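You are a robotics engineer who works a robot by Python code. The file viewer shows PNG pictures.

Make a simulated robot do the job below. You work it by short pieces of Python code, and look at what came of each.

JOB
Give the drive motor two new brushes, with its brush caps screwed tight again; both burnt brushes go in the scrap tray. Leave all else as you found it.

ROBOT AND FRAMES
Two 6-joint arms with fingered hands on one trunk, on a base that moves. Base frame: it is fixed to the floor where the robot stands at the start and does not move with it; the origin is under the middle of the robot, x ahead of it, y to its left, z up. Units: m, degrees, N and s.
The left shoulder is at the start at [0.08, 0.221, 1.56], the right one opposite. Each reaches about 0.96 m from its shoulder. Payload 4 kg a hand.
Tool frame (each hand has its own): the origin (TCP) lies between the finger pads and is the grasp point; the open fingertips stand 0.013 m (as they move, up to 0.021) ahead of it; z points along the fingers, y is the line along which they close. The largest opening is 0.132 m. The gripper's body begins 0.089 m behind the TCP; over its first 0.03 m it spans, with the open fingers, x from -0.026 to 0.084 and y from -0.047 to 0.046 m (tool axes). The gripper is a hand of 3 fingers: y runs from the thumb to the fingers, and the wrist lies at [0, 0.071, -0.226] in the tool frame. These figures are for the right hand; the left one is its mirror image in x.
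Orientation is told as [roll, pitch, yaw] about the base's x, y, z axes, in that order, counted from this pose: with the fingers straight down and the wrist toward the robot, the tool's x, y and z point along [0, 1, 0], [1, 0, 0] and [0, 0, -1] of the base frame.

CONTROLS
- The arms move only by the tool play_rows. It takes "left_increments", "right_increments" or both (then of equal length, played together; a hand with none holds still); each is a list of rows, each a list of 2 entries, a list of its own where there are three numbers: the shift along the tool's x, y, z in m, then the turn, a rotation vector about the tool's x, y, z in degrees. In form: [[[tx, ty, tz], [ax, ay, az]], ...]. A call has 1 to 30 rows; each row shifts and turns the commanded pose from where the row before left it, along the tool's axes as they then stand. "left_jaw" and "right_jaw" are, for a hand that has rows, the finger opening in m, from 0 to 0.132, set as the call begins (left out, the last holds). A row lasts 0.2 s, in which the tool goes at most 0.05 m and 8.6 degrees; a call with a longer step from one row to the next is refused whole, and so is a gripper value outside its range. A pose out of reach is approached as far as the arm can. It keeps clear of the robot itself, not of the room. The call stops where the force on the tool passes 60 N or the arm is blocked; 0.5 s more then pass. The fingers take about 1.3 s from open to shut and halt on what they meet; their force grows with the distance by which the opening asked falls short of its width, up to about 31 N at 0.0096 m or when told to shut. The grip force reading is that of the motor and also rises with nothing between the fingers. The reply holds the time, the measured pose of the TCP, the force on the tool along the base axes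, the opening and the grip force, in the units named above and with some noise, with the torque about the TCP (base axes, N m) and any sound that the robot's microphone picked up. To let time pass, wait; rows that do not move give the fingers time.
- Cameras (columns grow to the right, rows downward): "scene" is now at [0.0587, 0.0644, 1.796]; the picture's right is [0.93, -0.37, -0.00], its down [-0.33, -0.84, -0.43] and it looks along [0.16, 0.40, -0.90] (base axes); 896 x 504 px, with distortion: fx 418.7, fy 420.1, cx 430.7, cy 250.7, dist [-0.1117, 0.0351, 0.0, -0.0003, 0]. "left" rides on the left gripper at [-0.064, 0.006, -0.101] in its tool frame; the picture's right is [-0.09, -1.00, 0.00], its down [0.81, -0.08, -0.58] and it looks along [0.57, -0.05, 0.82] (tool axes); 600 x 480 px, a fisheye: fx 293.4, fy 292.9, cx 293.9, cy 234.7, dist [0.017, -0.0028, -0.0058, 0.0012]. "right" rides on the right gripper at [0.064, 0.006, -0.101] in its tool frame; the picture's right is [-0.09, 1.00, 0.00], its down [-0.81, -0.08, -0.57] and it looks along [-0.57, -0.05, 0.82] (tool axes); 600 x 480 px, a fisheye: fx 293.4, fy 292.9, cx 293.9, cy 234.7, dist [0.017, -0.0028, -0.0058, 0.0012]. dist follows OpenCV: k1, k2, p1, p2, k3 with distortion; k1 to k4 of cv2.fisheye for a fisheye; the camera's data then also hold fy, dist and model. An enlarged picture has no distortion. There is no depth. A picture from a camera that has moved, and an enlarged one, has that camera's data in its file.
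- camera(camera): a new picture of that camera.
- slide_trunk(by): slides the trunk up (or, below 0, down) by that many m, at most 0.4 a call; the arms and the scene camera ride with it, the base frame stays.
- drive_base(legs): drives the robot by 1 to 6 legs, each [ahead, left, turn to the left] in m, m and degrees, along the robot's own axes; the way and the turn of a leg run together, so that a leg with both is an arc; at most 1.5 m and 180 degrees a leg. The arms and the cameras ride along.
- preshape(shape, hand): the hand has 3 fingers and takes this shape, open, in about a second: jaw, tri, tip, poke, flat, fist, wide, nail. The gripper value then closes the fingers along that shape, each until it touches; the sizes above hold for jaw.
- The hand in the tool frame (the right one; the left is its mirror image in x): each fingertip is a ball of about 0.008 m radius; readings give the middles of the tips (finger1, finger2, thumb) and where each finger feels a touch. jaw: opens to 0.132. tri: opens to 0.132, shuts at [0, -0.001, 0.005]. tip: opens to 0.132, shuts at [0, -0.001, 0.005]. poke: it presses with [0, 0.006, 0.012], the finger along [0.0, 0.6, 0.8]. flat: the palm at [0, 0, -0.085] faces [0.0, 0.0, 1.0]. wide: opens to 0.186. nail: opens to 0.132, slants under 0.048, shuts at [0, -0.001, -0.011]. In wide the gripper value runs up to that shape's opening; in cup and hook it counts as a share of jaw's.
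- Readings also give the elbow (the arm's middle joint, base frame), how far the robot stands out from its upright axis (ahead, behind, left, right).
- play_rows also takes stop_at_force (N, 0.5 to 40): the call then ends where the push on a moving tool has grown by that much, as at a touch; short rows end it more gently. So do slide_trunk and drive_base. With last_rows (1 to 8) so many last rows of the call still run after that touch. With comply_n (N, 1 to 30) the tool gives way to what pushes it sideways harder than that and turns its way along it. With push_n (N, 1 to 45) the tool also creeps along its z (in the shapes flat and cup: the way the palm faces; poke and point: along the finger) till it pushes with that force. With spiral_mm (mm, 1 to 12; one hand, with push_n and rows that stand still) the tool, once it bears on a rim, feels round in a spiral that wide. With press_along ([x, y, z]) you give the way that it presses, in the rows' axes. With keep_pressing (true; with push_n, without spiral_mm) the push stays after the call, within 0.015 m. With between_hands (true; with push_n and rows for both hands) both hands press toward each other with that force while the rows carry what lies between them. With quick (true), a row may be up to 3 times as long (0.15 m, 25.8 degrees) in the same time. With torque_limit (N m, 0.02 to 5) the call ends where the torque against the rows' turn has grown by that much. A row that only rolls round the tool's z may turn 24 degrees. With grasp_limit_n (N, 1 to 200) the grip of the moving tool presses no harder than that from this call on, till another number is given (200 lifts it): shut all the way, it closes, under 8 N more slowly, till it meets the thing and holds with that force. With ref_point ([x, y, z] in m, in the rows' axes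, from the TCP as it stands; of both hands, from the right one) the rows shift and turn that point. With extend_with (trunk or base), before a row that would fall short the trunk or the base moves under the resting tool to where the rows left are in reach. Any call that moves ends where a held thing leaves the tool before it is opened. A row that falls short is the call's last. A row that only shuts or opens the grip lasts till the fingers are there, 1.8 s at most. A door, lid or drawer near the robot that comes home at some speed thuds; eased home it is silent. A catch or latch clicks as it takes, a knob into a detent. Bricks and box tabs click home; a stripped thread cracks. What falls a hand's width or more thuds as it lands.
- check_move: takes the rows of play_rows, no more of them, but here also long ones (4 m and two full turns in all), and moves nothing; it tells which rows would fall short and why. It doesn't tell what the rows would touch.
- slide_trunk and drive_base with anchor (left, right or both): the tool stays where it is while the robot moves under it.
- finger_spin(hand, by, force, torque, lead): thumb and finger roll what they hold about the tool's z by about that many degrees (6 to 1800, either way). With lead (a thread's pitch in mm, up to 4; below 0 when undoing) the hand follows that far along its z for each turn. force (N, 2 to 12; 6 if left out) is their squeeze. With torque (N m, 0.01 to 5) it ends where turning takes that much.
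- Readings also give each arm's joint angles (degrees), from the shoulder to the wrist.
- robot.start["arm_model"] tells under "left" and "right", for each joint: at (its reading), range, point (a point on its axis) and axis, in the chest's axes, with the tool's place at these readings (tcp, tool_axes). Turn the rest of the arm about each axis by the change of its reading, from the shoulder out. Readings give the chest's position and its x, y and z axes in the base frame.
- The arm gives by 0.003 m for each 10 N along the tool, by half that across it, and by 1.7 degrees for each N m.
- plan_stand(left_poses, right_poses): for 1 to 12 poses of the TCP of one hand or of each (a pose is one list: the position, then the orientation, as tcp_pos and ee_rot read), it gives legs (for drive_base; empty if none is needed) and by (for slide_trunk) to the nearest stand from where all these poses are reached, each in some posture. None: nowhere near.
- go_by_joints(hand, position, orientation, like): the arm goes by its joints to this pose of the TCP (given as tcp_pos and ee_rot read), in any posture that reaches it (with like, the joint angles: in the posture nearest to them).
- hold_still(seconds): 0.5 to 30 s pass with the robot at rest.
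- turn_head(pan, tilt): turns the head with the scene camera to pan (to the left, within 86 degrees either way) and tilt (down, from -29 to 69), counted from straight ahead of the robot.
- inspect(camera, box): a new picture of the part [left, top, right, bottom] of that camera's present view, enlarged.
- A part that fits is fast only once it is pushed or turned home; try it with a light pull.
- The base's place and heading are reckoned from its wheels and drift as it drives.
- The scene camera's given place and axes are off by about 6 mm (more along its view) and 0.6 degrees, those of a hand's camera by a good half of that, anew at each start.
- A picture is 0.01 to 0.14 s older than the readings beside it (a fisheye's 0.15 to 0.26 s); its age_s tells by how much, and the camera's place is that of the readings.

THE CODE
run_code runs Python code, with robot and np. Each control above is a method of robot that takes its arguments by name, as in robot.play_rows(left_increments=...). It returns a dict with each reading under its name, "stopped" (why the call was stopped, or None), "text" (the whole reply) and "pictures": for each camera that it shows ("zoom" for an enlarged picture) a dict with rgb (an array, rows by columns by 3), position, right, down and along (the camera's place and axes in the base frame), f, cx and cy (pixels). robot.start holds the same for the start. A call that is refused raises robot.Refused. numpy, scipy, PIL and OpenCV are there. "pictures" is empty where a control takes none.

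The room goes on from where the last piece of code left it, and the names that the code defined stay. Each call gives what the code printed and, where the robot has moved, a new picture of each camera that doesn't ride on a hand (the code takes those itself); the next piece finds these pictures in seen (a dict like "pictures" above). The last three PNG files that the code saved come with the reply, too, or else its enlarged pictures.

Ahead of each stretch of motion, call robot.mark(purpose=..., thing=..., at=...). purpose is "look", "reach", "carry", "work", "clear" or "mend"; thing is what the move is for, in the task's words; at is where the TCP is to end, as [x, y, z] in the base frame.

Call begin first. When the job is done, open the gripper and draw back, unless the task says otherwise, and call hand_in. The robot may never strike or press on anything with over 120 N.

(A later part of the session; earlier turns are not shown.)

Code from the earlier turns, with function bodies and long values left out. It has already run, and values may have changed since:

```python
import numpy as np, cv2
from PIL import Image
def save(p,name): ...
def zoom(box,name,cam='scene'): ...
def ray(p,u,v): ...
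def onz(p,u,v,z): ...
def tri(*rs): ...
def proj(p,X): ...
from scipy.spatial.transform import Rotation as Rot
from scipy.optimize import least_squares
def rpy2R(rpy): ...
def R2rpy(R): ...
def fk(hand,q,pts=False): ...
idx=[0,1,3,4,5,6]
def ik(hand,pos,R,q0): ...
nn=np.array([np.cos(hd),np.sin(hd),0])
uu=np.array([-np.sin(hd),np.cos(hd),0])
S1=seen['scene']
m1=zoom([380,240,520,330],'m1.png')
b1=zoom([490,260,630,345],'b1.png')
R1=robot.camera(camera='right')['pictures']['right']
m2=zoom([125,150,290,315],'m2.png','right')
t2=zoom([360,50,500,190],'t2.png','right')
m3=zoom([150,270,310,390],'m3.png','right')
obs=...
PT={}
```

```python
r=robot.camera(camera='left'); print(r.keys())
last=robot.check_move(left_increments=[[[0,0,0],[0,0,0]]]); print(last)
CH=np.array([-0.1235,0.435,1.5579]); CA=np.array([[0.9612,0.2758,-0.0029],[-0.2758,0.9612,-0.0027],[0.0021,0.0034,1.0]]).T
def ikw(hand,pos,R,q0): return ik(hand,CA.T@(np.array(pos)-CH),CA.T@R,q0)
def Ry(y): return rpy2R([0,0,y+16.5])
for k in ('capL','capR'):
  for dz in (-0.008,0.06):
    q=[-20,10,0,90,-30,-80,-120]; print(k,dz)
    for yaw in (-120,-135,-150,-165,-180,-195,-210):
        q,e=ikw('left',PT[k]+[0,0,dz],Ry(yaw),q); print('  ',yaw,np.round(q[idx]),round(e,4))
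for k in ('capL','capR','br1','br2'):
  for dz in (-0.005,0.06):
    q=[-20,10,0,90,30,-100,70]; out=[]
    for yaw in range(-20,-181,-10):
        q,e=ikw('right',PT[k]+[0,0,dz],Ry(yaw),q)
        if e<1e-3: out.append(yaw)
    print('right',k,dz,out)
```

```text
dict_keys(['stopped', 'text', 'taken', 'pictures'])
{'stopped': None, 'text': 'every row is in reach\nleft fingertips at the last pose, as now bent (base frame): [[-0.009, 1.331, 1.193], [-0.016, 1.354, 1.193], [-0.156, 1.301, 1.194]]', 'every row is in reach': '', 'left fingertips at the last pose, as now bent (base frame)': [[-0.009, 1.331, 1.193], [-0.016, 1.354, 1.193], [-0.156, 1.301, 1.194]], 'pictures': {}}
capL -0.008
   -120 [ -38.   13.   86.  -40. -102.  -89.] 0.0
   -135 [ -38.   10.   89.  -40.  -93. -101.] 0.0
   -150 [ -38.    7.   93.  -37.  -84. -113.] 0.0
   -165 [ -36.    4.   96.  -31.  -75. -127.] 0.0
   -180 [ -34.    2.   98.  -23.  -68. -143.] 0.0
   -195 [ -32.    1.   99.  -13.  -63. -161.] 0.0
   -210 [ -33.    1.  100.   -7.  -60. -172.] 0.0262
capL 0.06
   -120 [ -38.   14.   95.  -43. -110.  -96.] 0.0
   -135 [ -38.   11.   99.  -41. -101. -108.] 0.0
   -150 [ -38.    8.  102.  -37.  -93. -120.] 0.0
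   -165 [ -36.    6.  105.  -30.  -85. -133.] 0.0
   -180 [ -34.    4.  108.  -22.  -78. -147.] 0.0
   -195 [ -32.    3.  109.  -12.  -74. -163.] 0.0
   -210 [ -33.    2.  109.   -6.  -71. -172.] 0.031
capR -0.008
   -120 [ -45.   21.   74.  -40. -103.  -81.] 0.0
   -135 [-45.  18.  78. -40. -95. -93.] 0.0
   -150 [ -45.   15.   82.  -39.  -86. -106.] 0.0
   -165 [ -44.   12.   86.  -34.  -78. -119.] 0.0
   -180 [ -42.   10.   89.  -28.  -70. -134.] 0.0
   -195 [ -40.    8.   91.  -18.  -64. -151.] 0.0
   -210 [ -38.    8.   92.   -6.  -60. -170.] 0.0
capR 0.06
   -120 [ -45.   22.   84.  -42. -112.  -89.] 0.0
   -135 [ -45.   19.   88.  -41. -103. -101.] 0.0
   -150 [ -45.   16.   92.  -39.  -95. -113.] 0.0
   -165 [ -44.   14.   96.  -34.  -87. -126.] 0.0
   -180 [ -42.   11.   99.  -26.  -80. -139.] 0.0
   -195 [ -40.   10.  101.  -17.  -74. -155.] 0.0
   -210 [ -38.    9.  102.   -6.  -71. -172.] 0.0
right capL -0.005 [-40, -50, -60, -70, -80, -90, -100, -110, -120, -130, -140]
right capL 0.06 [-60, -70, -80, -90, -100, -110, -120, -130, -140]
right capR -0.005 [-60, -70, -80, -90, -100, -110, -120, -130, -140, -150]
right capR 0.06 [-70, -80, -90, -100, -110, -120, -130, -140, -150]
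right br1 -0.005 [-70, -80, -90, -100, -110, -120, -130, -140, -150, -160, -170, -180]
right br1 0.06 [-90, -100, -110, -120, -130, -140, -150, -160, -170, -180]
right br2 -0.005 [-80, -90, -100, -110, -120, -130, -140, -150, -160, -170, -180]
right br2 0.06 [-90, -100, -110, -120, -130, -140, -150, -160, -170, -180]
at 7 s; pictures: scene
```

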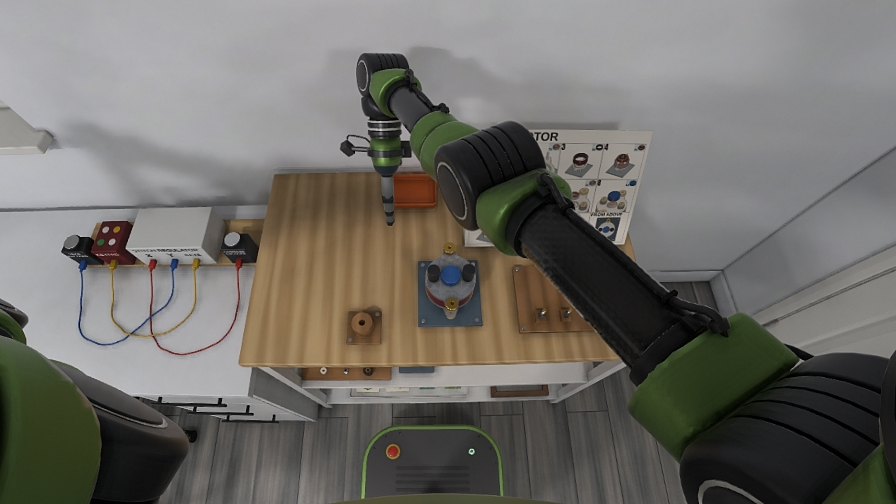

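```python
from scipy.interpolate import CubicSpline, PchipInterpolator
B=np.c_[nn,uu,[0,0,1.]]     # bench axes in base frame
def W(p): return B@np.array(p[:3],float)
def Bc(X): return B.T@np.array(X,float)
def poseR(p):   # p=[n,u,z,yaw,lean_n,lean_u]
    p=list(p)+[0]*(6-len(p))
    return B@Rot.from_rotvec([p[5],-p[4],0],degrees=True).as_matrix()@rpy2R([0,0,p[3]])
ST=dict(r_last) if 'r_last' in dir() else {}
def upd(r):
    ST.update({k:v for k,v in r.items() if k not in('pictures',)}); return r
def cur(hand,yaw_near=None):
    X=np.array(ST[hand+'_tcp_pos']); R=B.T@rpy2R(ST[hand+'_ee_rot'])
    z=R[:,2]; ax=np.cross([0,0,-1.],z); s=np.linalg.norm(ax); ang=np.arctan2(s,-z[2]); rv=ax/s*ang if s>1e-9 else np.zeros(3)
    R2=Rot.from_rotvec(-rv).as_matrix()@R; yaw=R2rpy(R2)[2]
    if yaw_near is None: yaw_near=-110
    yaw=yaw+360*round((yaw_near-yaw)/360)
    return np.r_[Bc(X),yaw,-np.degrees(rv[1]),np.degrees(rv[0])]
def full(p): return np.array(list(p)+[0]*(6-len(p)),float)
def dense(wps,v=0.04,w=7.5):
    P=np.array([full(p) for p in wps])
    cost=lambda D: np.maximum(np.linalg.norm(D[:,:3],axis=1)/v,np.linalg.norm(D[:,3:],axis=1)/w)
    t=np.r_[0,np.cumsum(np.maximum(cost(np.diff(P,axis=0)),1e-3))]
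    D=PchipInterpolator(t,P)(np.linspace(0,t[-1],600))
    return D,np.r_[0,np.cumsum(cost(np.diff(D,axis=0))+1e-9)]
def sample(D,s,N):
    k=np.arange(N)+.5; ramp=min(2.5,N/2); vel=np.minimum(1,np.minimum(k/ramp,(N-k)/ramp)); c=np.r_[0,np.cumsum(vel)]/vel.sum()*s[-1]
    return np.array([np.interp(c,s,D[:,j]) for j in range(6)]).T
def torows(Q):
    rows=[]
    for a,b in zip(Q[:-1],Q[1:]):
        Ra,Rb=poseR(a),poseR(b)
        rows.append([(Ra.T@(W(b)-W(a))).tolist(),Rot.from_matrix(Ra.T@Rb).as_rotvec(degrees=True).tolist()])
    return rows
def plan(v=0.04,w=7.5,N=None,**hands):
    ds={h:dense([cur(h,full(wp[0])[3] if abs(cur(h)[3]-full(wp[0])[3])>180 else None)]+list(wp),v,w) for h,wp in hands.items()}
    if N is None: N=int(np.ceil(max(s[-1] for D,s in ds.values())+2.5))
    Q={h:sample(D,s,N) for h,(D,s) in ds.items()}
    return {h+'_increments':torows(q) for h,q in Q.items()},Q
def simq(hand,Q):
    q=ST[hand+'_joint angles']; ch=np.array(ST['chest position']); ca=np.array(ST['chest axes']).T; out=[]
    for p in Q:
        q,e=ik(hand,ca.T@(W(p)-ch),ca.T@poseR(p),q); out.append((np.round(p,3).tolist(),np.round(q[idx]).astype(int).tolist(),round(float(e),4)))
    return out
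def show(r,hands=('left','right')):
    print('t',r.get('clock'),'stopped:',r['stopped'])
    for h in hands: print(h,cur(h),'F',r[h+'_force'],'M',r[h+'_moment'],'open',r[h+'_opening'],'grip',r[h+'_grasp_force'],r[h+'_joint angles'])
    known=('clock','left_','right_','trunk travel','robot x','stands out','chest','head pan')
    for l in r['text'].split('\n'):
        if not l.startswith(known) or 'touch' in l or 'feel' in l: print('  >',l)
upd(r) if 'left_tcp_pos' in r else None
ST.update({'left_tcp_pos':[-0.0832,1.3228,1.1978],'left_ee_rot':[0,0,16.0],'left_joint angles':[66.1,58.7,0,42.5,-39.9,-113.9,-78.7],
'right_tcp_pos':[0.4485,0.6836,1.0994],'right_ee_rot':[0,0.2,16.0],'right_joint angles':[-26.5,63.8,0,15.6,18.5,-115.1,29.0],'chest position':CH,'chest axes':CA.T})
print(cur('left'),cur('right'))
kw,Q=plan(v=0.046,w=8,left=[[0.36,1.05,1.13,-55],[0.45,0.72,1.08,-120],[0.479,0.50,1.06,-160],[0.479,0.441,1.045,-165]],right=[[0.59,0.48,1.09,-45],[0.53,0.36,1.08,-90],[0.47,0.20,1.06,-135]])
print(len(kw['left_increments']))
for h in Q:
    for o in simq(h,Q[h])[::2]: print(h,o)
print(robot.check_move(**kw)['text'])
```

```text
[ 0.2959  1.292   1.1978 -0.5    -0.      0.    ] [ 0.6242  0.5281  1.0994 -0.5    -0.2     0.0017]
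25
left ([0.296, 1.292, 1.198, -0.5, 0.0, 0.0], [66, 59, 41, -40, -113, -78], 0.0)
left ([0.303, 1.266, 1.189, -6.594, 0.0, 0.0], [64, 52, 54, -42, -115, -86], 0.0)
left ([0.32, 1.201, 1.168, -21.83, 0.0, 0.0], [60, 38, 76, -44, -114, -100], 0.0)
left ([0.338, 1.133, 1.149, -37.066, 0.0, 0.0], [54, 28, 91, -44, -111, -110], 0.0)
left ([0.357, 1.063, 1.133, -52.301, 0.0, 0.0], [47, 18, 103, -42, -108, -117], 0.0)
left ([0.377, 0.99, 1.118, -67.537, 0.0, 0.0], [39, 10, 112, -40, -105, -123], 0.0)
left ([0.4, 0.914, 1.106, -82.773, 0.0, 0.0], [29, 3, 118, -38, -102, -125], 0.0)
left ([0.423, 0.835, 1.094, -98.009, 0.0, 0.0], [17, -1, 121, -36, -99, -127], 0.0)
left ([0.443, 0.756, 1.084, -113.244, 0.0, 0.0], [4, -4, 122, -35, -96, -128], 0.0)
left ([0.458, 0.677, 1.076, -128.48, 0.0, 0.0], [-7, -4, 121, -34, -93, -130], 0.0)
left ([0.47, 0.603, 1.07, -143.716, 0.0, 0.0], [-17, -2, 118, -31, -90, -133], 0.0)
left ([0.479, 0.518, 1.062, -157.886, 0.0, 0.0], [-28, 1, 113, -30, -86, -135], 0.0)
left ([0.479, 0.449, 1.047, -164.435, 0.0, 0.0], [-35, 5, 105, -30, -84, -133], 0.0)
right ([0.624, 0.528, 1.099, -0.5, -0.2, 0.002], [-26, 65, 12, 18, -113, 28], 0.0032)
right ([0.622, 0.526, 1.098, -5.261, -0.168, 0.001], [-26, 69, 5, 20, -108, 31], 0.0)
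right ([0.614, 0.517, 1.096, -17.163, -0.093, 0.001], [-25, 69, 2, 26, -104, 40], 0.0129)
right ([0.605, 0.503, 1.093, -29.066, -0.034, 0.0], [-23, 69, 2, 31, -101, 49], 0.0307)
right ([0.594, 0.486, 1.091, -40.969, -0.002, 0.0], [-21, 68, 2, 35, -97, 57], 0.0511)
right ([0.581, 0.465, 1.088, -52.871, 0.0, 0.0], [-19, 67, 2, 38, -93, 65], 0.074)
right ([0.566, 0.436, 1.086, -64.774, 0.0, 0.0], [-16, 65, 2, 40, -90, 72], 0.101)
right ([0.549, 0.401, 1.083, -76.677, 0.0, 0.0], [-12, 64, 2, 41, -87, 79], 0.1291)
right ([0.532, 0.364, 1.08, -88.579, 0.0, 0.0], [-8, 63, 2, 42, -84, 85], 0.1556)
right ([0.516, 0.327, 1.076, -100.482, 0.0, 0.0], [-3, 61, 2, 43, -81, 90], 0.1792)
right ([0.5, 0.286, 1.072, -112.385, 0.0, 0.0], [2, 60, 2, 43, -78, 95], 0.1997)
right ([0.484, 0.242, 1.066, -124.288, 0.0, 0.0], [8, 58, 2, 42, -75, 99], 0.2164)
right ([0.472, 0.205, 1.061, -133.81, 0.0, 0.0], [14, 57, 2, 42, -72, 102], 0.2263)
right hand would fall short: row 3, 4, 5, 6, 7, 8, 9, 10, 11, 12, 13, 15, 21, 22, 23, 24, 25 (row 3: joint 3 at its end (1 is at the shoulder); short by 0.007 m and 6.0 degrees; another posture of the arm reaches the last pose; with extend_with the robot looks for a place from which the rows are in reach)
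left fingertips at the last pose, as now bent (base frame): [[0.265, 0.529, 1.042], [0.277, 0.509, 1.042], [0.398, 0.597, 1.043]]
right fingertips at the last pose, as now bent (base frame): [[0.366, 0.251, 1.057], [0.345, 0.262, 1.057], [0.426, 0.388, 1.058]]
at 7 s; pictures: scene
```

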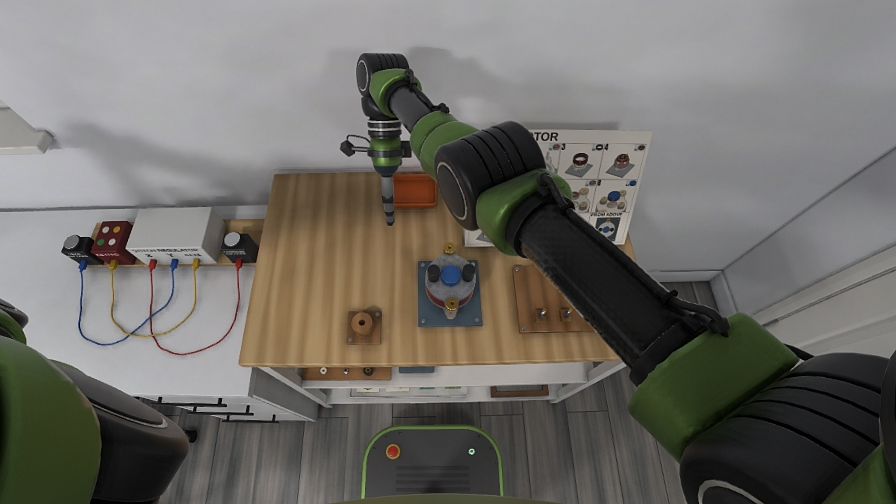

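```python
def simq(hand,Q):
    q=np.array(ST[hand+'_joint angles'],float); ch=np.array(ST['chest position']); ca=np.array(ST['chest axes']).T; out=[]
    for p in Q:
        q[3]=max(q[3],25)
        q,e=ik(hand,ca.T@(W(p)-ch),ca.T@poseR(p),q); out.append((np.round(p,3).tolist(),np.round(q[idx]).astype(int).tolist(),round(float(e),4)))
    return out
LW=[[0.36,1.05,1.13,-55],[0.45,0.72,1.08,-120],[0.479,0.50,1.06,-160],[0.479,0.441,1.045,-165]]
RW=[[0.60,0.50,1.085,-30,16],[0.54,0.37,1.07,-85,10],[0.47,0.20,1.05,-135,0]]
kw,Q=plan(v=0.046,w=8,left=LW,right=RW)
for o in simq('right',Q['right'])[::1]: print(o)
print(robot.check_move(**kw)['text'])
```

```text
([0.624, 0.528, 1.099, -0.5, -0.2, 0.002], [-26, 65, 12, 18, -113, 28], 0.0032)
([0.624, 0.528, 1.099, -1.451, 0.605, 0.002], [-27, 65, 13, 19, -113, 29], 0.0)
([0.621, 0.526, 1.097, -4.312, 3.007, 0.001], [-27, 60, 23, 20, -115, 34], 0.0074)
([0.618, 0.523, 1.095, -9.173, 6.898, 0.001], [-27, 54, 35, 21, -115, 40], 0.0172)
([0.614, 0.519, 1.092, -14.259, 10.489, 0.001], [-27, 45, 50, 23, -115, 47], 0.0188)
([0.609, 0.513, 1.089, -19.699, 13.508, 0.0], [-27, 39, 62, 25, -115, 52], 0.0117)
([0.604, 0.506, 1.087, -25.58, 15.517, 0.0], [-26, 34, 71, 26, -115, 58], 0.001)
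([0.598, 0.498, 1.084, -31.772, 15.988, 0.0], [-25, 31, 75, 28, -113, 63], 0.0)
([0.592, 0.488, 1.082, -37.995, 15.776, 0.0], [-24, 29, 79, 31, -111, 68], 0.0)
([0.586, 0.476, 1.081, -44.207, 15.348, 0.0], [-22, 26, 83, 32, -109, 73], 0.0)
([0.58, 0.462, 1.079, -50.405, 14.752, 0.0], [-21, 24, 86, 34, -107, 78], 0.0)
([0.573, 0.447, 1.078, -56.59, 14.031, 0.0], [-19, 21, 89, 35, -106, 82], 0.0)
([0.566, 0.431, 1.076, -62.764, 13.22, 0.0], [-17, 19, 93, 37, -104, 87], 0.0)
([0.559, 0.415, 1.075, -68.93, 12.348, 0.0], [-15, 16, 96, 37, -102, 91], 0.0)
([0.552, 0.398, 1.073, -75.091, 11.446, 0.0], [-13, 14, 98, 38, -100, 95], 0.0)
([0.545, 0.381, 1.071, -81.252, 10.54, 0.0], [-11, 12, 101, 38, -98, 99], 0.0)
([0.537, 0.363, 1.069, -87.415, 9.649, 0.0], [-9, 9, 103, 39, -96, 103], 0.0)
([0.529, 0.345, 1.067, -93.566, 8.682, 0.0], [-7, 7, 106, 38, -95, 107], 0.0)
([0.521, 0.326, 1.065, -99.702, 7.621, 0.0], [-5, 5, 108, 38, -93, 110], 0.0)
([0.513, 0.306, 1.063, -105.822, 6.473, 0.0], [-2, 3, 110, 38, -92, 114], 0.0)
([0.504, 0.285, 1.06, -111.927, 5.246, 0.0], [1, 2, 111, 37, -91, 117], 0.0)
([0.496, 0.264, 1.058, -118.018, 3.948, 0.0], [3, 0, 113, 36, -90, 120], 0.0)
([0.487, 0.242, 1.055, -124.094, 2.586, 0.0], [6, -1, 114, 35, -89, 123], 0.0)
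([0.477, 0.219, 1.052, -130.157, 1.169, 0.0], [10, -2, 115, 34, -89, 126], 0.0)
([0.472, 0.205, 1.051, -133.79, 0.295, 0.0], [11, -3, 115, 33, -88, 128], 0.0)
([0.47, 0.2, 1.05, -135.0, -0.0, 0.0], [12, -3, 115, 33, -88, 129], 0.0)
right hand would fall short: row 2, 3, 4, 5, 6, 7, 8, 9, 10, 12 (row 2: joint 5 at its end (1 is at the shoulder); short by 0.005 m and 4.0 degrees; another posture of the arm reaches the last pose; with extend_with the robot looks for a place from which the rows are in reach)
left fingertips at the last pose, as now bent (base frame): [[0.265, 0.529, 1.042], [0.277, 0.509, 1.042], [0.398, 0.597, 1.043]]
right fingertips at the last pose, as now bent (base frame): [[0.366, 0.251, 1.047], [0.345, 0.262, 1.047], [0.426, 0.388, 1.048]]
at 7 s; pictures: scene
```

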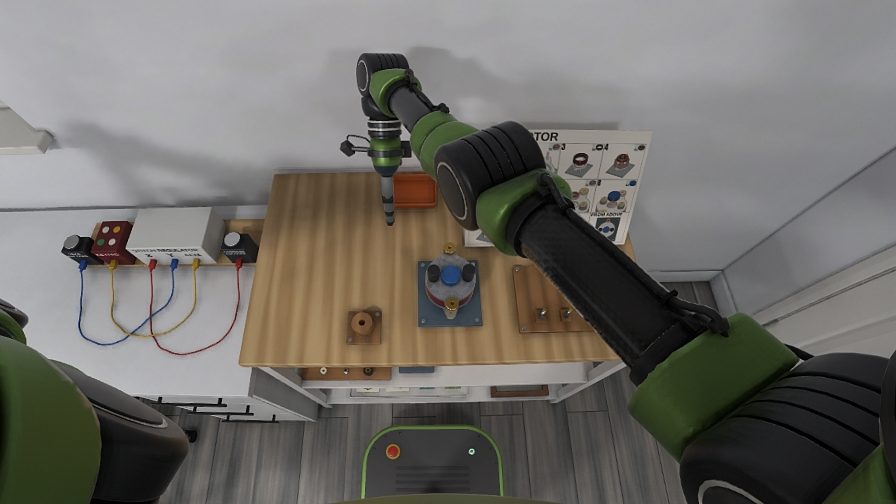

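```python
def toP(X,Rw,yaw_near=-110):
    R=B.T@Rw; z=R[:,2]; ax=np.cross([0,0,-1.],z); s=np.linalg.norm(ax); ang=np.arctan2(s,-z[2]); rv=ax/s*ang if s>1e-9 else np.zeros(3)
    yaw=R2rpy(Rot.from_rotvec(-rv).as_matrix()@R)[2]; yaw+=360*round((yaw_near-yaw)/360)
    return np.r_[Bc(X),yaw,-np.degrees(rv[1]),np.degrees(rv[0])]
def fkP(hand,q):
    ch=np.array(ST['chest position']); ca=np.array(ST['chest axes']).T
    T,R=fk(hand,q); return toP(ch+ca@T,ca@R)
qa=np.array(ST['right_joint angles']); qb=np.array([12,-3,0,115,33,-88,129.])
for s in np.linspace(0,1,9): print(fkP('right',qa+(qb-qa)*s))
RW=[fkP('right',qa+(qb-qa)*s) for s in (0.15,0.35,0.6,0.8)]+[[0.47,0.20,1.05,-135,0,0]]
kw,Q=plan(v=0.046,w=8,left=LW,right=RW)
print(robot.check_move(**kw)['text'])
```

```text
[ 0.6212  0.5264  1.1007 -0.5216 -0.0041  0.0209]
[  0.6501   0.4724   1.0689 -16.682    4.6093  -3.7801]
[  0.6618   0.4149   1.0439 -33.5108   6.8325  -7.7775]
[  0.6566   0.3583   1.0255 -50.815    6.852  -11.0739]
[  0.6363   0.3068   1.0141 -68.3457   5.2175 -12.8654]
[  0.6038   0.2637   1.0099 -85.8229   2.7709 -12.6079]
[   0.5627    0.2313    1.0137 -102.9683    0.4889  -10.1281]
[   0.5168    0.2108    1.0265 -119.539    -0.7078   -5.634 ]
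[   0.4698    0.202     1.0492 -135.349    -0.1117    0.3714]
every row is in reach
left fingertips at the last pose, as now bent (base frame): [[0.265, 0.529, 1.042], [0.277, 0.509, 1.042], [0.398, 0.597, 1.043]]
right fingertips at the last pose, as now bent (base frame): [[0.366, 0.251, 1.047], [0.345, 0.262, 1.047], [0.427, 0.387, 1.048]]
at 7 s; pictures: scene
```

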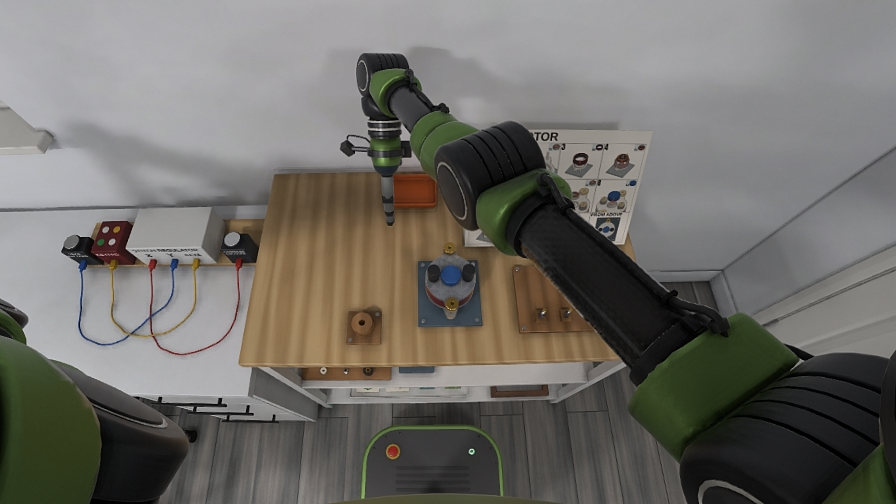

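```python
qm=np.array([-19,24,0,84,33,-108,78.])
RW=[fkP('right',qa+(qm-qa)*s) for s in (0.25,0.5,0.75)]+[[0.57,0.43,1.068,-60,11,0],[0.53,0.35,1.065,-92,7,0],[0.47,0.20,1.05,-135,0,0]]
kw,Q=plan(v=0.046,w=8,left=LW,right=RW)
for o in simq('right',Q['right'])[::2]: print(o)
print(robot.check_move(**kw)['text'])
```

```text
([0.624, 0.528, 1.099, -0.5, -0.2, 0.002], [-26, 65, 12, 18, -113, 28], 0.0032)
([0.631, 0.522, 1.091, -4.839, 1.991, -0.347], [-26, 65, 12, 19, -110, 31], 0.0003)
([0.638, 0.506, 1.074, -16.106, 6.522, -1.253], [-24, 51, 37, 23, -113, 44], 0.0)
([0.637, 0.486, 1.064, -27.809, 9.781, -2.121], [-23, 43, 52, 26, -111, 55], 0.0)
([0.618, 0.464, 1.062, -39.775, 11.816, -2.573], [-21, 34, 67, 30, -110, 66], 0.0)
([0.589, 0.444, 1.066, -51.822, 11.455, -0.891], [-19, 25, 81, 35, -108, 77], 0.0)
([0.564, 0.422, 1.068, -63.925, 10.718, 0.0], [-16, 19, 91, 38, -104, 88], 0.0)
([0.549, 0.394, 1.067, -76.029, 9.326, 0.0], [-13, 14, 97, 39, -101, 96], 0.0)
([0.535, 0.361, 1.066, -88.087, 7.564, 0.0], [-9, 10, 102, 39, -97, 104], 0.0)
([0.519, 0.325, 1.063, -100.147, 5.82, 0.0], [-5, 6, 107, 38, -94, 112], 0.0)
([0.503, 0.286, 1.06, -112.188, 3.95, 0.0], [0, 2, 111, 37, -92, 118], 0.0)
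([0.486, 0.242, 1.055, -124.205, 1.935, 0.0], [6, -1, 114, 35, -90, 124], 0.0)
([0.472, 0.205, 1.051, -133.802, 0.221, 0.0], [11, -3, 115, 33, -88, 128], 0.0)
every row is in reach
left fingertips at the last pose, as now bent (base frame): [[0.265, 0.529, 1.042], [0.277, 0.509, 1.042], [0.398, 0.597, 1.043]]
right fingertips at the last pose, as now bent (base frame): [[0.366, 0.251, 1.047], [0.345, 0.262, 1.047], [0.427, 0.388, 1.048]]
at 7 s; pictures: scene
```

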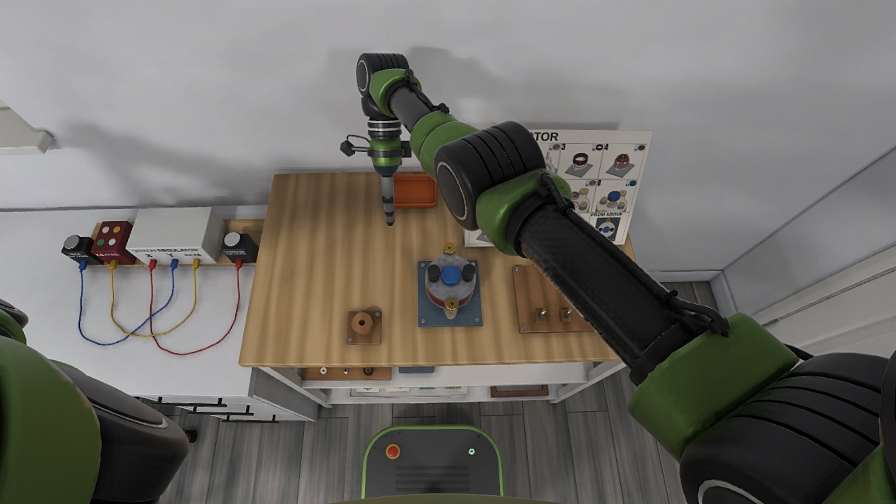

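```python
robot.mark(purpose='reach',thing='left brush cap',at=W(LW[-1]).tolist())
r=upd(robot.preshape(shape='tip',hand='left')); print(r['left_fingertips'])
r=upd(robot.preshape(shape='tip',hand='right')); print(r['right_fingertips'])
kw,Q=plan(v=0.046,w=8,left=LW,right=RW)
r=upd(robot.play_rows(left_jaw=0.05,right_jaw=0.035,**kw)); show(r); print(r['left_fingertips'],r['right_fingertips']); print(r['pictures'].keys())
def cam(c,name=None):
    p=robot.camera(camera=c)['pictures'][c]
    if name: save(p,name)
    return p
L2=cam('left','l.png'); R2=cam('right','r.png')
```

```text
[[-0.0119, 0.0735, 0.0052], [0.0117, 0.0732, 0.0057], [0.0, -0.0751, 0.0037]]
[[0.0118, 0.0742, 0.0049], [-0.0117, 0.0744, 0.0041], [0.0001, -0.0749, 0.0045]]
t 14.7 stopped: None
left [   0.4783    0.4406    1.048  -164.6995   -0.2366   -0.2721] F [-0.3, -0.3, 0.7] M [0.0, -0.01, 0.01] open 0.0492 grip 0.1 [-36.1, 5.5, 0.0, 105.2, -30.3, -84.2, -132.2]
right [   0.4673    0.1963    1.0512 -134.9002    0.212     0.0711] F [0.1, 0.6, -0.5] M [-0.01, -0.02, -0.02] open 0.0349 grip 0.1 [12.5, -3.6, 0.0, 116.1, 33.1, -88.6, 128.0]
  > left joints allow a turn about the tool's z of: [30.0, -50.0]
  > right joints allow a turn about the tool's z of: [40.0, -40.0]
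[[-0.0121, 0.033, 0.0054], [0.0122, 0.0327, 0.0057], [-0.0003, -0.0336, 0.0039]] [[0.012, 0.0259, 0.0048], [-0.0113, 0.0261, 0.0049], [0.0, -0.0264, 0.004]]
dict_keys([])
at 15 s; pictures: scene, l.png, r.png
```

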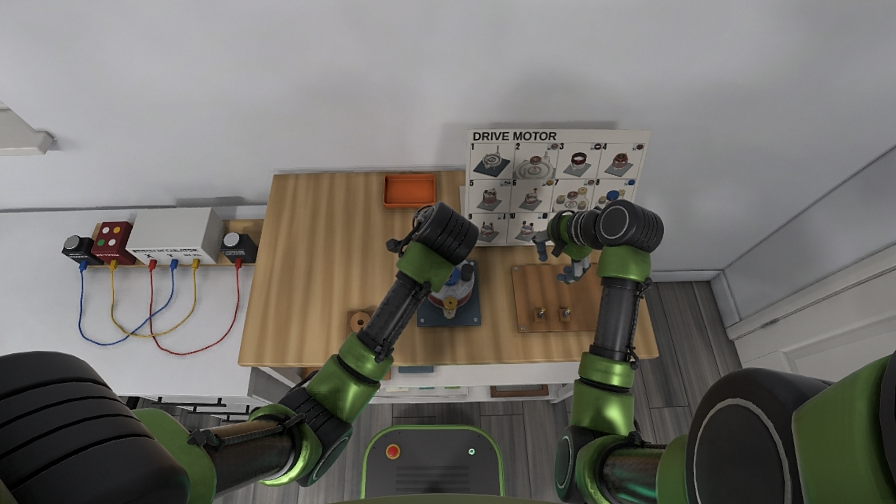

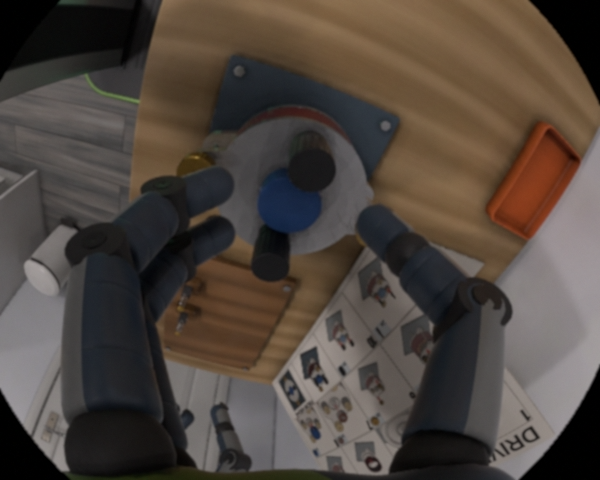

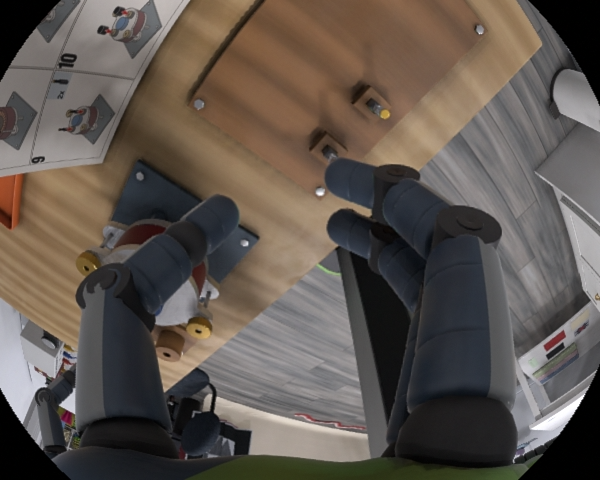

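```python
l2a=zoom([220,40,420,240],'l2a.png','left')
l2b=zoom([190,130,400,300],'l2b.png','left')
r2a=zoom([300,60,420,180],'r2a.png','right')
print(L2['position'],ST['left_tcp_pos'])
```

```text
[0.2941 0.6107 1.1478] [0.3335, 0.5583, 1.048]
at 15 s; pictures: l2a.png, l2b.png, r2a.png
```

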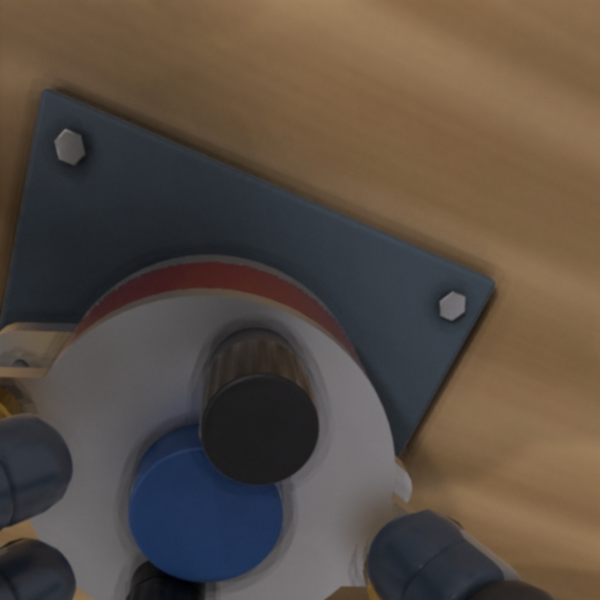

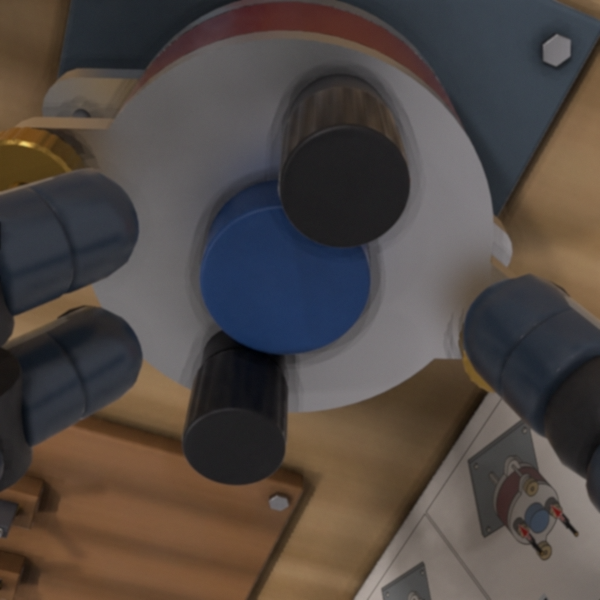

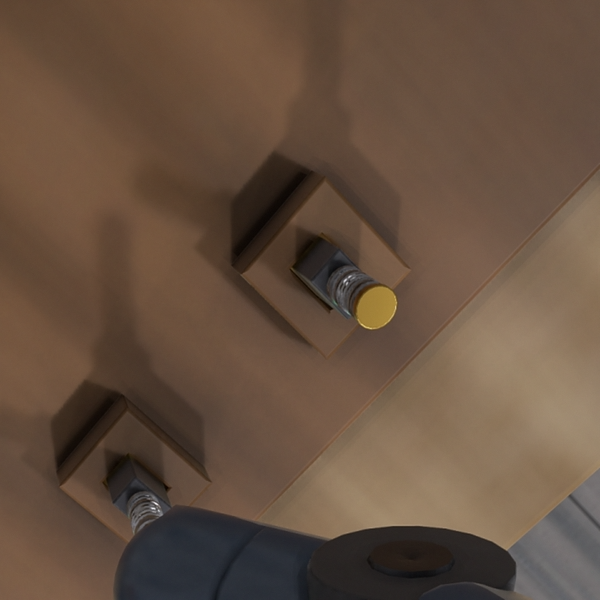

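```python
r2b=zoom([60,80,280,300],'r2b.png','right')
r2c=zoom([190,140,390,300],'r2c.png','right')
s2=zoom([490,250,650,345],'s2.png')
```

```text
at 15 s; pictures: r2b.png, r2c.png, s2.png
```

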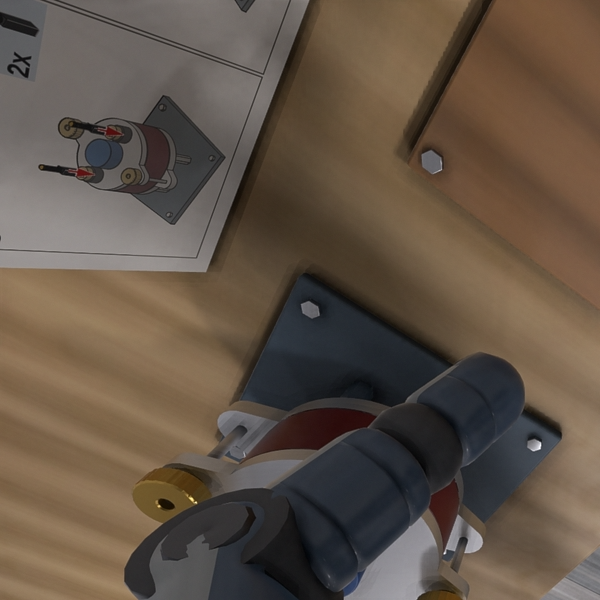

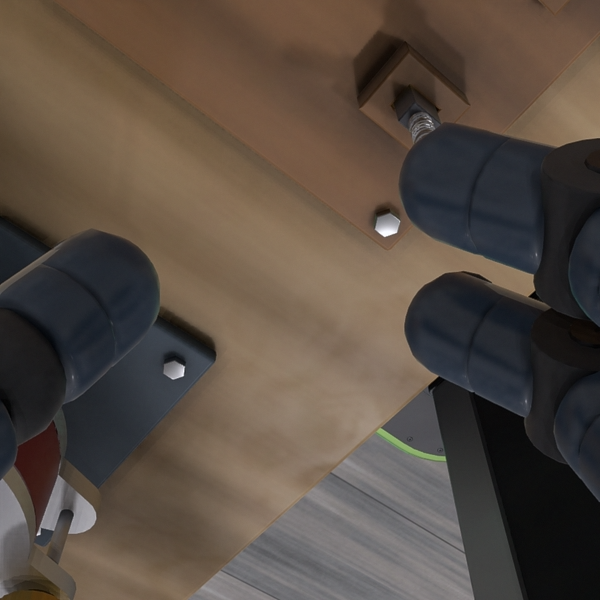

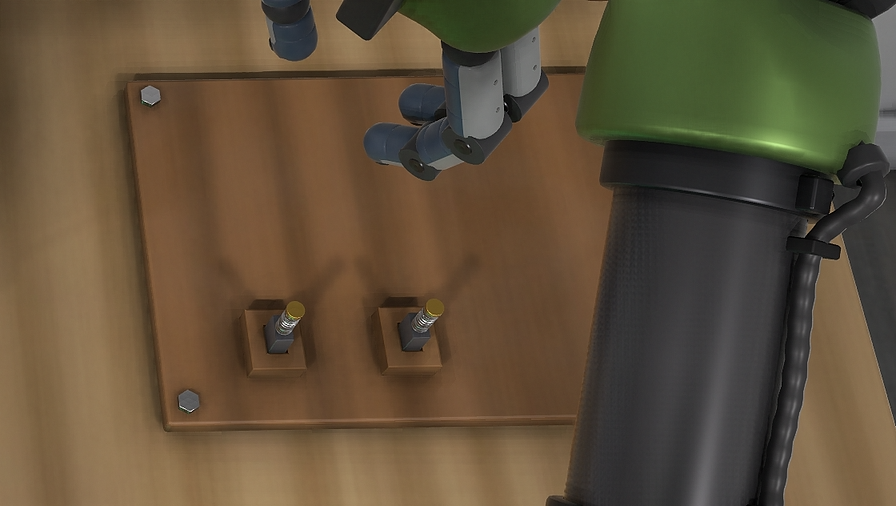

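```python
for c in ('left','right','scene'):
    ps=[cam(c) for _ in range(6)]
    print(c,np.array([p['position'] for p in ps]).mean(0),np.array([p['position'] for p in ps]).std(0),np.array([p['along'] for p in ps]).std(0),np.array([p['right'] for p in ps]).std(0))
for p in (L2,l2a,l2b,R2,r2a,r2b,r2c,R1,m2,m3,S1,m1,b1,s2): print(p['position'],p['along'],p['f'],p['cx'],p['cy'])
print(ST['right_tcp_pos'],ST['right_ee_rot'],ST['left_ee_rot'])
```

```text
left [0.2941 0.6107 1.1478] [0. 0. 0.] [0. 0. 0.] [0. 0. 0.]
right [0.4462 0.2854 1.1519] [0. 0. 0.] [0. 0. 0.] [0. 0. 0.]
scene [-0.0303  0.4548  1.7976] [0. 0. 0.] [0. 0. 0.] [0. 0. 0.]
[0.2941 0.6107 1.1478] [ 0.3438 -0.4624 -0.8173] 293.4 293.9 234.7
[0.2941 0.6107 1.1478] [ 0.3438 -0.4624 -0.8173] 699.1 215.8 586.4
[0.2941 0.6107 1.1478] [ 0.3438 -0.4624 -0.8173] 769.2 296.4 358.8
[0.4462 0.2854 1.1519] [-0.4755  0.3181 -0.8203] 293.4 293.9 234.7
[0.4462 0.2854 1.1519] [-0.4755  0.3181 -0.8203] 1118.2 -4.2 811.1
[0.4462 0.2854 1.1519] [-0.4755  0.3181 -0.8203] 540.0 625.6 429.0
[0.4462 0.2854 1.1519] [-0.4755  0.3181 -0.8203] 817.9 312.6 345.9
[0.4365 0.7481 1.2012] [ 0.1055 -0.5663 -0.8175] 293.4 293.9 234.7
[0.4365 0.7481 1.2012] [ 0.1055 -0.5663 -0.8175] 919.8 612.1 308.2
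[0.4365 0.7481 1.2012] [ 0.1055 -0.5663 -0.8175] 919.8 544.3 -50.1
[-0.0299  0.4611  1.7975] [ 0.4492  0.1261 -0.8845] 418.7 430.7 250.7
[-0.0299  0.4611  1.7975] [ 0.4492  0.1261 -0.8845] 2340.8 338.2 59.7
[-0.0299  0.4611  1.7975] [ 0.4492  0.1261 -0.8845] 2417.1 -316.9 -53.8
[-0.0303  0.4548  1.7976] [ 0.4494  0.1291 -0.8839] 2158.4 -291.1 3.7
[0.3923, 0.3209, 1.0512] [0.1, 0.2, -118.4] [0.2, -0.3, -148.2]
at 15 s; pictures: none, as the robot has not moved
```

```python
VW={}  # station -> camera
OB=[]  # (landmark, pic, station, u, v, sigma)
FX=[]  # (fixed world point, pic, station, u,v,sigma)
def add(st,camn,pic,sig=1.2,**pts):
    VW[st]=camn
    for k,uv in pts.items(): OB.append((k,pic,st,uv[0],uv[1],sig))
def tipsW(h,S=None):
    S=S or ST; R=rpy2R(S[h+'_ee_rot']); return [np.array(S[h+'_tcp_pos'])+R@np.array(t) for t in S[h+'_fingertips']]
add('S1','scene',m1,capL=(354.5,166),capR=(553,163.5),nutF=(444.5,42),nutN=(458,354),blue=(451,190),scNL=(297,451),scFL=(294.5,137),scFR=(575,132),scNR=(597.5,446),bdFL=(824,160),bdNL=(866,492))
add('S1','scene',b1,bdFL=(184.5,50),bdNL=(228,392.5),br1=(348,291.5),br2=(503.5,289.5))
add('S2','scene',s2,bdFL=(150,95),bdNL=(188.5,400),br1=(295.5,310),br2=(434,307.5))
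add('R1','right',m2,capL=(139,356),capR=(233,539),nutF=(421.5,381),scNL=(63,125),scFL=(439,82),scFR=(499.5,349),bdFL=(505,522))
add('R1','right',m3,bdFL=(437,163),br1=(197,310),br2=(234.5,374),capR=(165,181),nutF=(351,24),bdFR=(502,411),bdNR=(280,424))
add('R2','right',r2a,br2=(376.5,307))
add('R2','right',r2b,bdFL=(431,161),scFR=(309.5,310),scNR=(534,444),nutF=(163,503))
add('R2','right',r2c,bdNL=(386.5,224),scNR=(174,369.5))
add('R2','right',R2,0.8,bdNR=(479.5,30))
add('L2','left',l2a,scNL=(69,147),scFL=(452.5,306),capL=(260,430))
add('L2','left',l2b,capL=(344,186),capR=(234.5,446),blue=(285,279),scFL=(557,50),bdFL=(279,502))
tl=tipsW('left'); tr=tipsW('right')
for X,uv in zip(tl,[(88,222),(97,355),(516,328)]): FX.append((X,l2b,'L2',*uv,3))
for X,uv in zip(tr,[(455,180),(453,323),(102,288)]): FX.append((X,r2c,'R2',*uv,3))
for X,uv in zip(tr,[(384,143),(419,103),(293,38)]): FX.append((X,s2,'S2',*uv,3))
CAL={c:np.zeros(6) for c in('scene','left','right')}
def corr(p,d):
    A=np.c_[p['right'],p['down'],p['along']]; A2=A@Rot.from_rotvec(d[3:]).as_matrix()
    q=dict(p); q['position']=np.array(p['position'])+A@d[:3]; q['right'],q['down'],q['along']=A2.T; return q
LM={k:v.copy() for k,v in PT.items()}; SD={}
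def bundle(verbose=True):
    names=sorted({o[0] for o in OB}); sts=sorted(VW); cams=['scene','left','right']
    for k in names:
        if k not in LM:
            rs=[ray(o[1],o[3],o[4]) for o in OB if o[0]==k]
            LM[k]=tri(*rs)[0] if len({o[2] for o in OB if o[0]==k})>1 else rs[0][0]+rs[0][1]*(0.95-rs[0][0][2])/rs[0][1][2]
    x0=np.r_[np.concatenate([CAL[c] for c in cams]),np.concatenate([SD.get(s,np.zeros(6)) for s in sts]),np.concatenate([LM[k] for k in names])]
    def un(x):
        C={c:x[6*i:6*i+6] for i,c in enumerate(cams)}; D={s:x[18+6*i:24+6*i] for i,s in enumerate(sts)}; o=18+6*len(sts)
        return C,D,{k:x[o+3*i:o+3*i+3] for i,k in enumerate(names)}
    def f(x):
        C,D,L=un(x); res=[]; cache={}
        def cp(p,s):
            if id(p) not in cache: cache[id(p)]=corr(p,C[VW[s]]+D[s])
            return cache[id(p)]
        for k,p,s,u,v,sg in OB: res.append((proj(cp(p,s),L[k])-[u,v])/sg)
        for X,p,s,u,v,sg in FX: res.append((proj(cp(p,s),X)-[u,v])/sg)
        for c in cams: res.append(C[c]/(np.array([.006,.006,.009,.01,.01,.01])*(1 if c=='scene' else .55)))
        for s in sts: res.append(D[s]/np.array([.0005]*3+[.0015]*3)/(3 if s in('R1','S1') else 1))
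        for k in names: res.append((L[k]-LM[k])/0.1)
        return np.concatenate(res)
    s=least_squares(f,x0,x_scale=0.001); C,D,L=un(s.x); CAL.update(C); SD.update(D); LM.update(L)
    cov=np.linalg.inv(s.jac.T@s.jac); sd=un(np.sqrt(np.diag(cov)))
    if verbose:
        print('cost',2*s.cost,len(s.fun)-len(x0))
        for c in cams: print(c,C[c][:3]*1e3,np.degrees(C[c][3:]),'+-',sd[0][c][:3]*1e3)
        for k in sts: print(k,D[k][:3]*1e3,np.degrees(D[k][3:]))
        for k in names: print(k,Bc(L[k]),sd[2][k]*1e3)
        for i,o in enumerate(OB+FX):
            e=s.fun[2*i:2*i+2]
            if np.linalg.norm(e)>1.8: print('res',o[0],o[2],e)
bundle()
```

```text
cost 646.8017384881136 116
scene [ -4.5146  -2.3367 -14.7758] [ 0.2435 -0.0796  0.0016] +- [3.3054 3.1231 2.6648]
left [-0.4735  0.598   2.0256] [-0.132  -0.0711 -0.0494] +- [0.6917 0.681  0.9187]
right [4.7361 3.4387 3.0426] [0.0924 0.2687 0.2178] +- [0.6537 0.6571 0.9363]
L2 [-0.0109  0.0137  0.0207] [-0.0098 -0.0053 -0.0037]
R1 [-0.571  -0.9173 -0.758 ] [ 0.0415 -0.0472  0.2701]
R2 [0.1722 0.1809 0.1153] [ 0.0023  0.0252 -0.0138]
S1 [ 0.3622 -0.332   0.1548] [-0.01   -0.0167  0.0417]
S2 [-0.0716  0.0207 -0.0628] [ 0.0066  0.0001 -0.0046]
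bdFL [0.5439 0.2351 0.8758] [0.6064 0.6235 1.0827]
bdFR [0.5657 0.129  0.9497] [12.2285 87.1765 47.4642]
bdNL [0.3925 0.2337 0.8757] [0.5977 0.5761 1.2546]
bdNR [ 0.394  -0.0078  0.8746] [1.0459 2.8947 2.7678]
blue [0.4865 0.4062 0.9712] [0.5919 0.6139 1.2765]
br1 [0.4175 0.1936 0.9229] [0.5976 0.6455 1.1922]
br2 [0.4182 0.1331 0.9221] [0.5402 0.6521 1.1287]
capL [0.4862 0.4442 0.995 ] [0.4002 0.4603 0.7983]
capR [0.4868 0.3676 0.9954] [0.3976 0.5354 0.7352]
nutF [0.5544 0.4067 0.9703] [0.5348 0.6197 0.7478]
nutN [0.4255 0.4044 0.9514] [35.6346  4.8972 93.3118]
scFL [0.5594 0.4694 0.8723] [0.7549 0.74   1.2658]
scFR [0.5599 0.3441 0.8731] [0.6588 0.7037 1.0563]
scNL [0.4133 0.4682 0.8722] [0.6681 0.6846 1.1467]
scNR [0.4143 0.3426 0.8718] [0.6386 0.6478 1.2992]
res [0.3906 0.2924 1.0463] S2 [ 11.3304 -13.2182]
res [0.37   0.3033 1.0462] S2 [-12.0117  13.1884]
at 15 s; pictures: none, as the robot has not moved
```

```python
FX=[f for f in FX if f[2]!='S2']
for X,uv in zip(tr,[(419,103),(384,143),(293,38)]): FX.append((X,s2,'S2',*uv,3))
bundle()
def C(p,c,st=None): return corr(p,CAL[c]+(SD[st] if st in SD else 0))
def ring(im,p,X,rad,col=(0,255,0),normal=None):
    a=np.linspace(0,2*np.pi,40)
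    if normal is None: e1,e2=np.array([1.,0,0]),np.array([0,1.,0])
    else:
        e1=np.cross(normal,[0.3,0.5,0.1]); e1/=np.linalg.norm(e1); e2=np.cross(normal,e1); e2/=np.linalg.norm(e2)
    pts=np.array([proj(p,X+rad*(np.cos(t)*e1+np.sin(t)*e2)) for t in a])
    cv2.polylines(im,[np.round(pts*16).astype(np.int32)],True,col,1,cv2.LINE_AA,4)
def ball(im,p,X,rad,col=(255,255,0)): ring(im,p,X,rad,col,X-p['position'])
def bright(p,g=0.7): return np.ascontiguousarray((255*(p['rgb']/255.)**g).astype(np.uint8))
im=bright(l2b); p=C(l2b,'left','L2')
for X,rr in zip(tl,(.0083,.0083,.009)): ball(im,p,X,rr)
ring(im,p,LM['capL'],.013); ring(im,p,LM['capR'],.013); ring(im,p,LM['blue'],.021)
im2=bright(r2c); p=C(r2c,'right','R2')
for X,rr in zip(tr,(.0083,.0083,.009)): ball(im2,p,X,rr)
Image.fromarray(np.hstack([im,im2])).save('o.png')
```

```text
cost 24.330608554574372 116
scene [ -2.3728  -3.5863 -12.7126] [ 0.1607 -0.1814  0.0134] +- [3.3012 3.1169 2.6553]
left [-0.4533  0.647   2.2928] [-0.1165 -0.0943 -0.0828] +- [0.6911 0.6804 0.9164]
right [4.8124 3.3408 3.5535] [0.0692 0.2333 0.1947] +- [0.6522 0.6558 0.933 ]
L2 [-0.0104  0.0149  0.0234] [-0.0087 -0.007  -0.0062]
R1 [-0.6004 -0.8679 -0.6605] [ 0.0637 -0.0617  0.2419]
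R2 [0.1772 0.1731 0.1096] [-0.0019  0.0242 -0.0124]
S1 [ 0.0016 -0.2164 -0.3606] [-0.006  -0.0102  0.0188]
S2 [-0.0167 -0.0009  0.0008] [ 0.0043 -0.0029 -0.0018]
bdFL [0.5437 0.2354 0.8758] [0.6051 0.6226 1.0814]
bdFR [0.5656 0.1292 0.9495] [12.1915 87.1852 47.4577]
bdNL [0.3926 0.2339 0.8759] [0.5967 0.575  1.2538]
bdNR [ 0.3943 -0.0069  0.8749] [1.0423 2.8796 2.7579]
blue [0.4865 0.4061 0.971 ] [0.5903 0.6124 1.2731]
br1 [0.4176 0.1939 0.9231] [0.596  0.6434 1.1906]
br2 [0.4183 0.1334 0.9222] [0.5388 0.6498 1.1274]
capL [0.4862 0.444  0.9949] [0.3994 0.4593 0.7967]
capR [0.4868 0.3675 0.9953] [0.3971 0.5344 0.7339]
nutF [0.5542 0.4066 0.9702] [0.534  0.6188 0.7466]
nutN [0.4256 0.4042 0.9514] [35.4709  5.018  93.3677]
scFL [0.5592 0.4693 0.8724] [0.7533 0.7388 1.264 ]
scFR [0.5597 0.3442 0.8731] [0.6577 0.7028 1.0551]
scNL [0.4133 0.468  0.8724] [0.6672 0.6835 1.145 ]
scNR [0.4143 0.3426 0.872 ] [0.6377 0.6473 1.2984]
at 15 s; pictures: o.png
```

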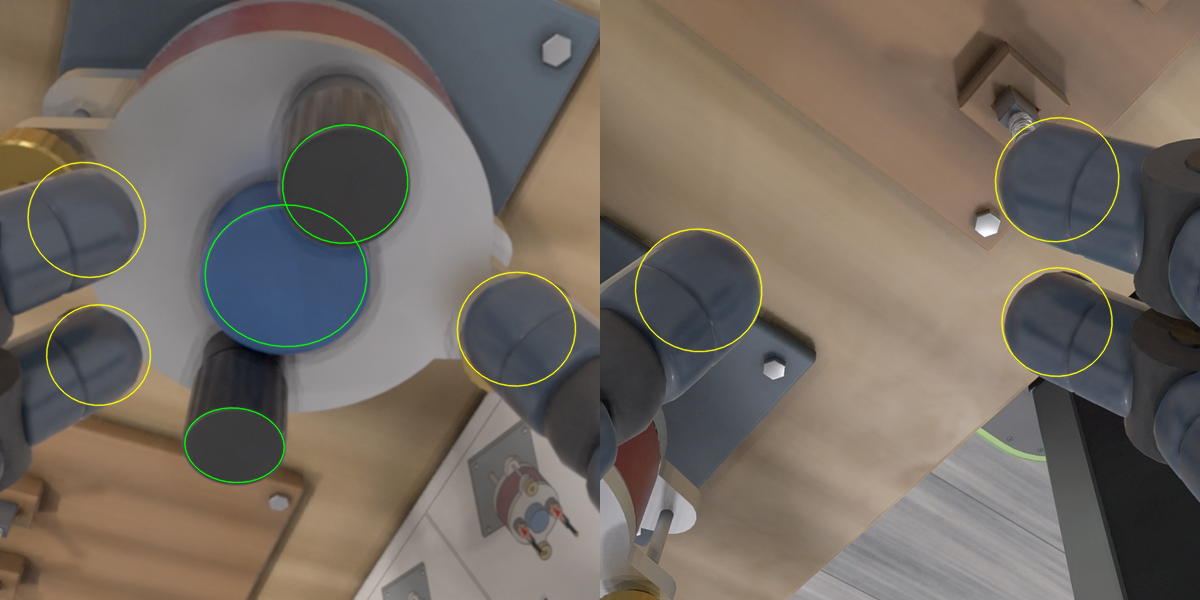

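```python
def tcp_for(X,yaw,off,lean=(0,0)):
    p=np.r_[0,0,0,yaw,lean[0],lean[1]]; p[:3]=Bc(np.array(X)-poseR(p)@np.array(off)); return p
gL=tcp_for(LM['capL'],-165,[0,0.002,-0.005]); print(gL)
robot.mark(purpose='reach',thing='left brush cap',at=W(gL).tolist())
mid=gL.copy(); mid[2]+=0.025
kw,Q=plan(v=0.015,left=[mid,gL])
r=upd(robot.play_rows(left_jaw=0.036,**kw)); show(r,['left']); print(r['left_fingertips'])
L3=cam('left'); l3=zoom([190,110,410,330],'l3.png','left')
im=bright(l3); p=C(l3,'left')
for X,rr in zip(tipsW('left'),(.008,.008,.0088)): ball(im,p,X,rr)
ring(im,p,LM['capL'],.0133); ring(im,p,LM['capR'],.0133); ring(im,p,LM['blue'],.022)
Image.fromarray(np.hstack([bright(l3),im])).save('l3.png')
```

```text
[   0    0    0 -165    0    0]
Traceback (most recent call last):
  File "code23", line 8, in <module>
    r=upd(robot.play_rows(left_jaw=0.036,**kw)); show(r,['left']); print(r['left_fingertips'])
          ~~~~~~~~~~~~~~~^^^^^^^^^^^^^^^^^^^^^
Refused: the rows must be a list of 1 to 30 entries
at 15 s; pictures: none, as the robot has not moved
```

```python
def tcp_for(X,yaw,off,lean=(0,0)):
    p=np.array([0,0,0,yaw,lean[0],lean[1]],float); p[:3]=Bc(np.array(X)-poseR(p)@np.array(off)); return p
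_plan=plan
def plan(**k):
    kw,Q=_plan(**k)
    for h,q in Q.items():
        assert (q[:,0]>0.25).all() and (q[:,0]<0.82).all() and (q[:,2]>0.885).all() and (q[:,2]<1.25).all() and (q[:,1]>-0.1).all() and (q[:,1]<0.95).all(),q
    return kw,Q
gL=tcp_for(LM['capL'],-165,[0,0.002,-0.005]); print(gL)
robot.mark(purpose='reach',thing='left brush cap',at=W(gL).tolist())
mid=gL.copy(); mid[2]+=0.025
kw,Q=plan(v=0.015,left=[mid,gL])
r=upd(robot.play_rows(left_jaw=0.036,**kw)); show(r,['left']); print(r['left_fingertips'])
L3=cam('left'); l3=zoom([190,110,410,330],'l3.png','left')
im=bright(l3); p=C(l3,'left')
for X,rr in zip(tipsW('left'),(.008,.008,.0088)): ball(im,p,X,rr)
ring(im,p,LM['capL'],.0133); ring(im,p,LM['capR'],.0133); ring(im,p,LM['blue'],.022)
Image.fromarray(np.hstack([bright(l3),im])).save('l3.png')
```

```text
[   0.4881    0.4445    0.9899 -165.        0.        0.    ]
t 16.5 stopped: None
left [   0.4876    0.4431    0.9885 -165.2997   -0.0048    0.4123] F [-0.8, 0.0, 0.6] M [-0.04, 0.01, 0.02] open 0.0355 grip 0.0 [-35.3, 5.0, 0.0, 95.7, -31.2, -75.0, -128.4]
  > left joints allow a turn about the tool's z of: [30.0, -70.0]
[[-0.012, 0.0252, 0.0051], [0.0124, 0.0251, 0.0048], [0.0006, -0.0267, 0.0033]]
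at 17 s; pictures: scene, l3.png
```

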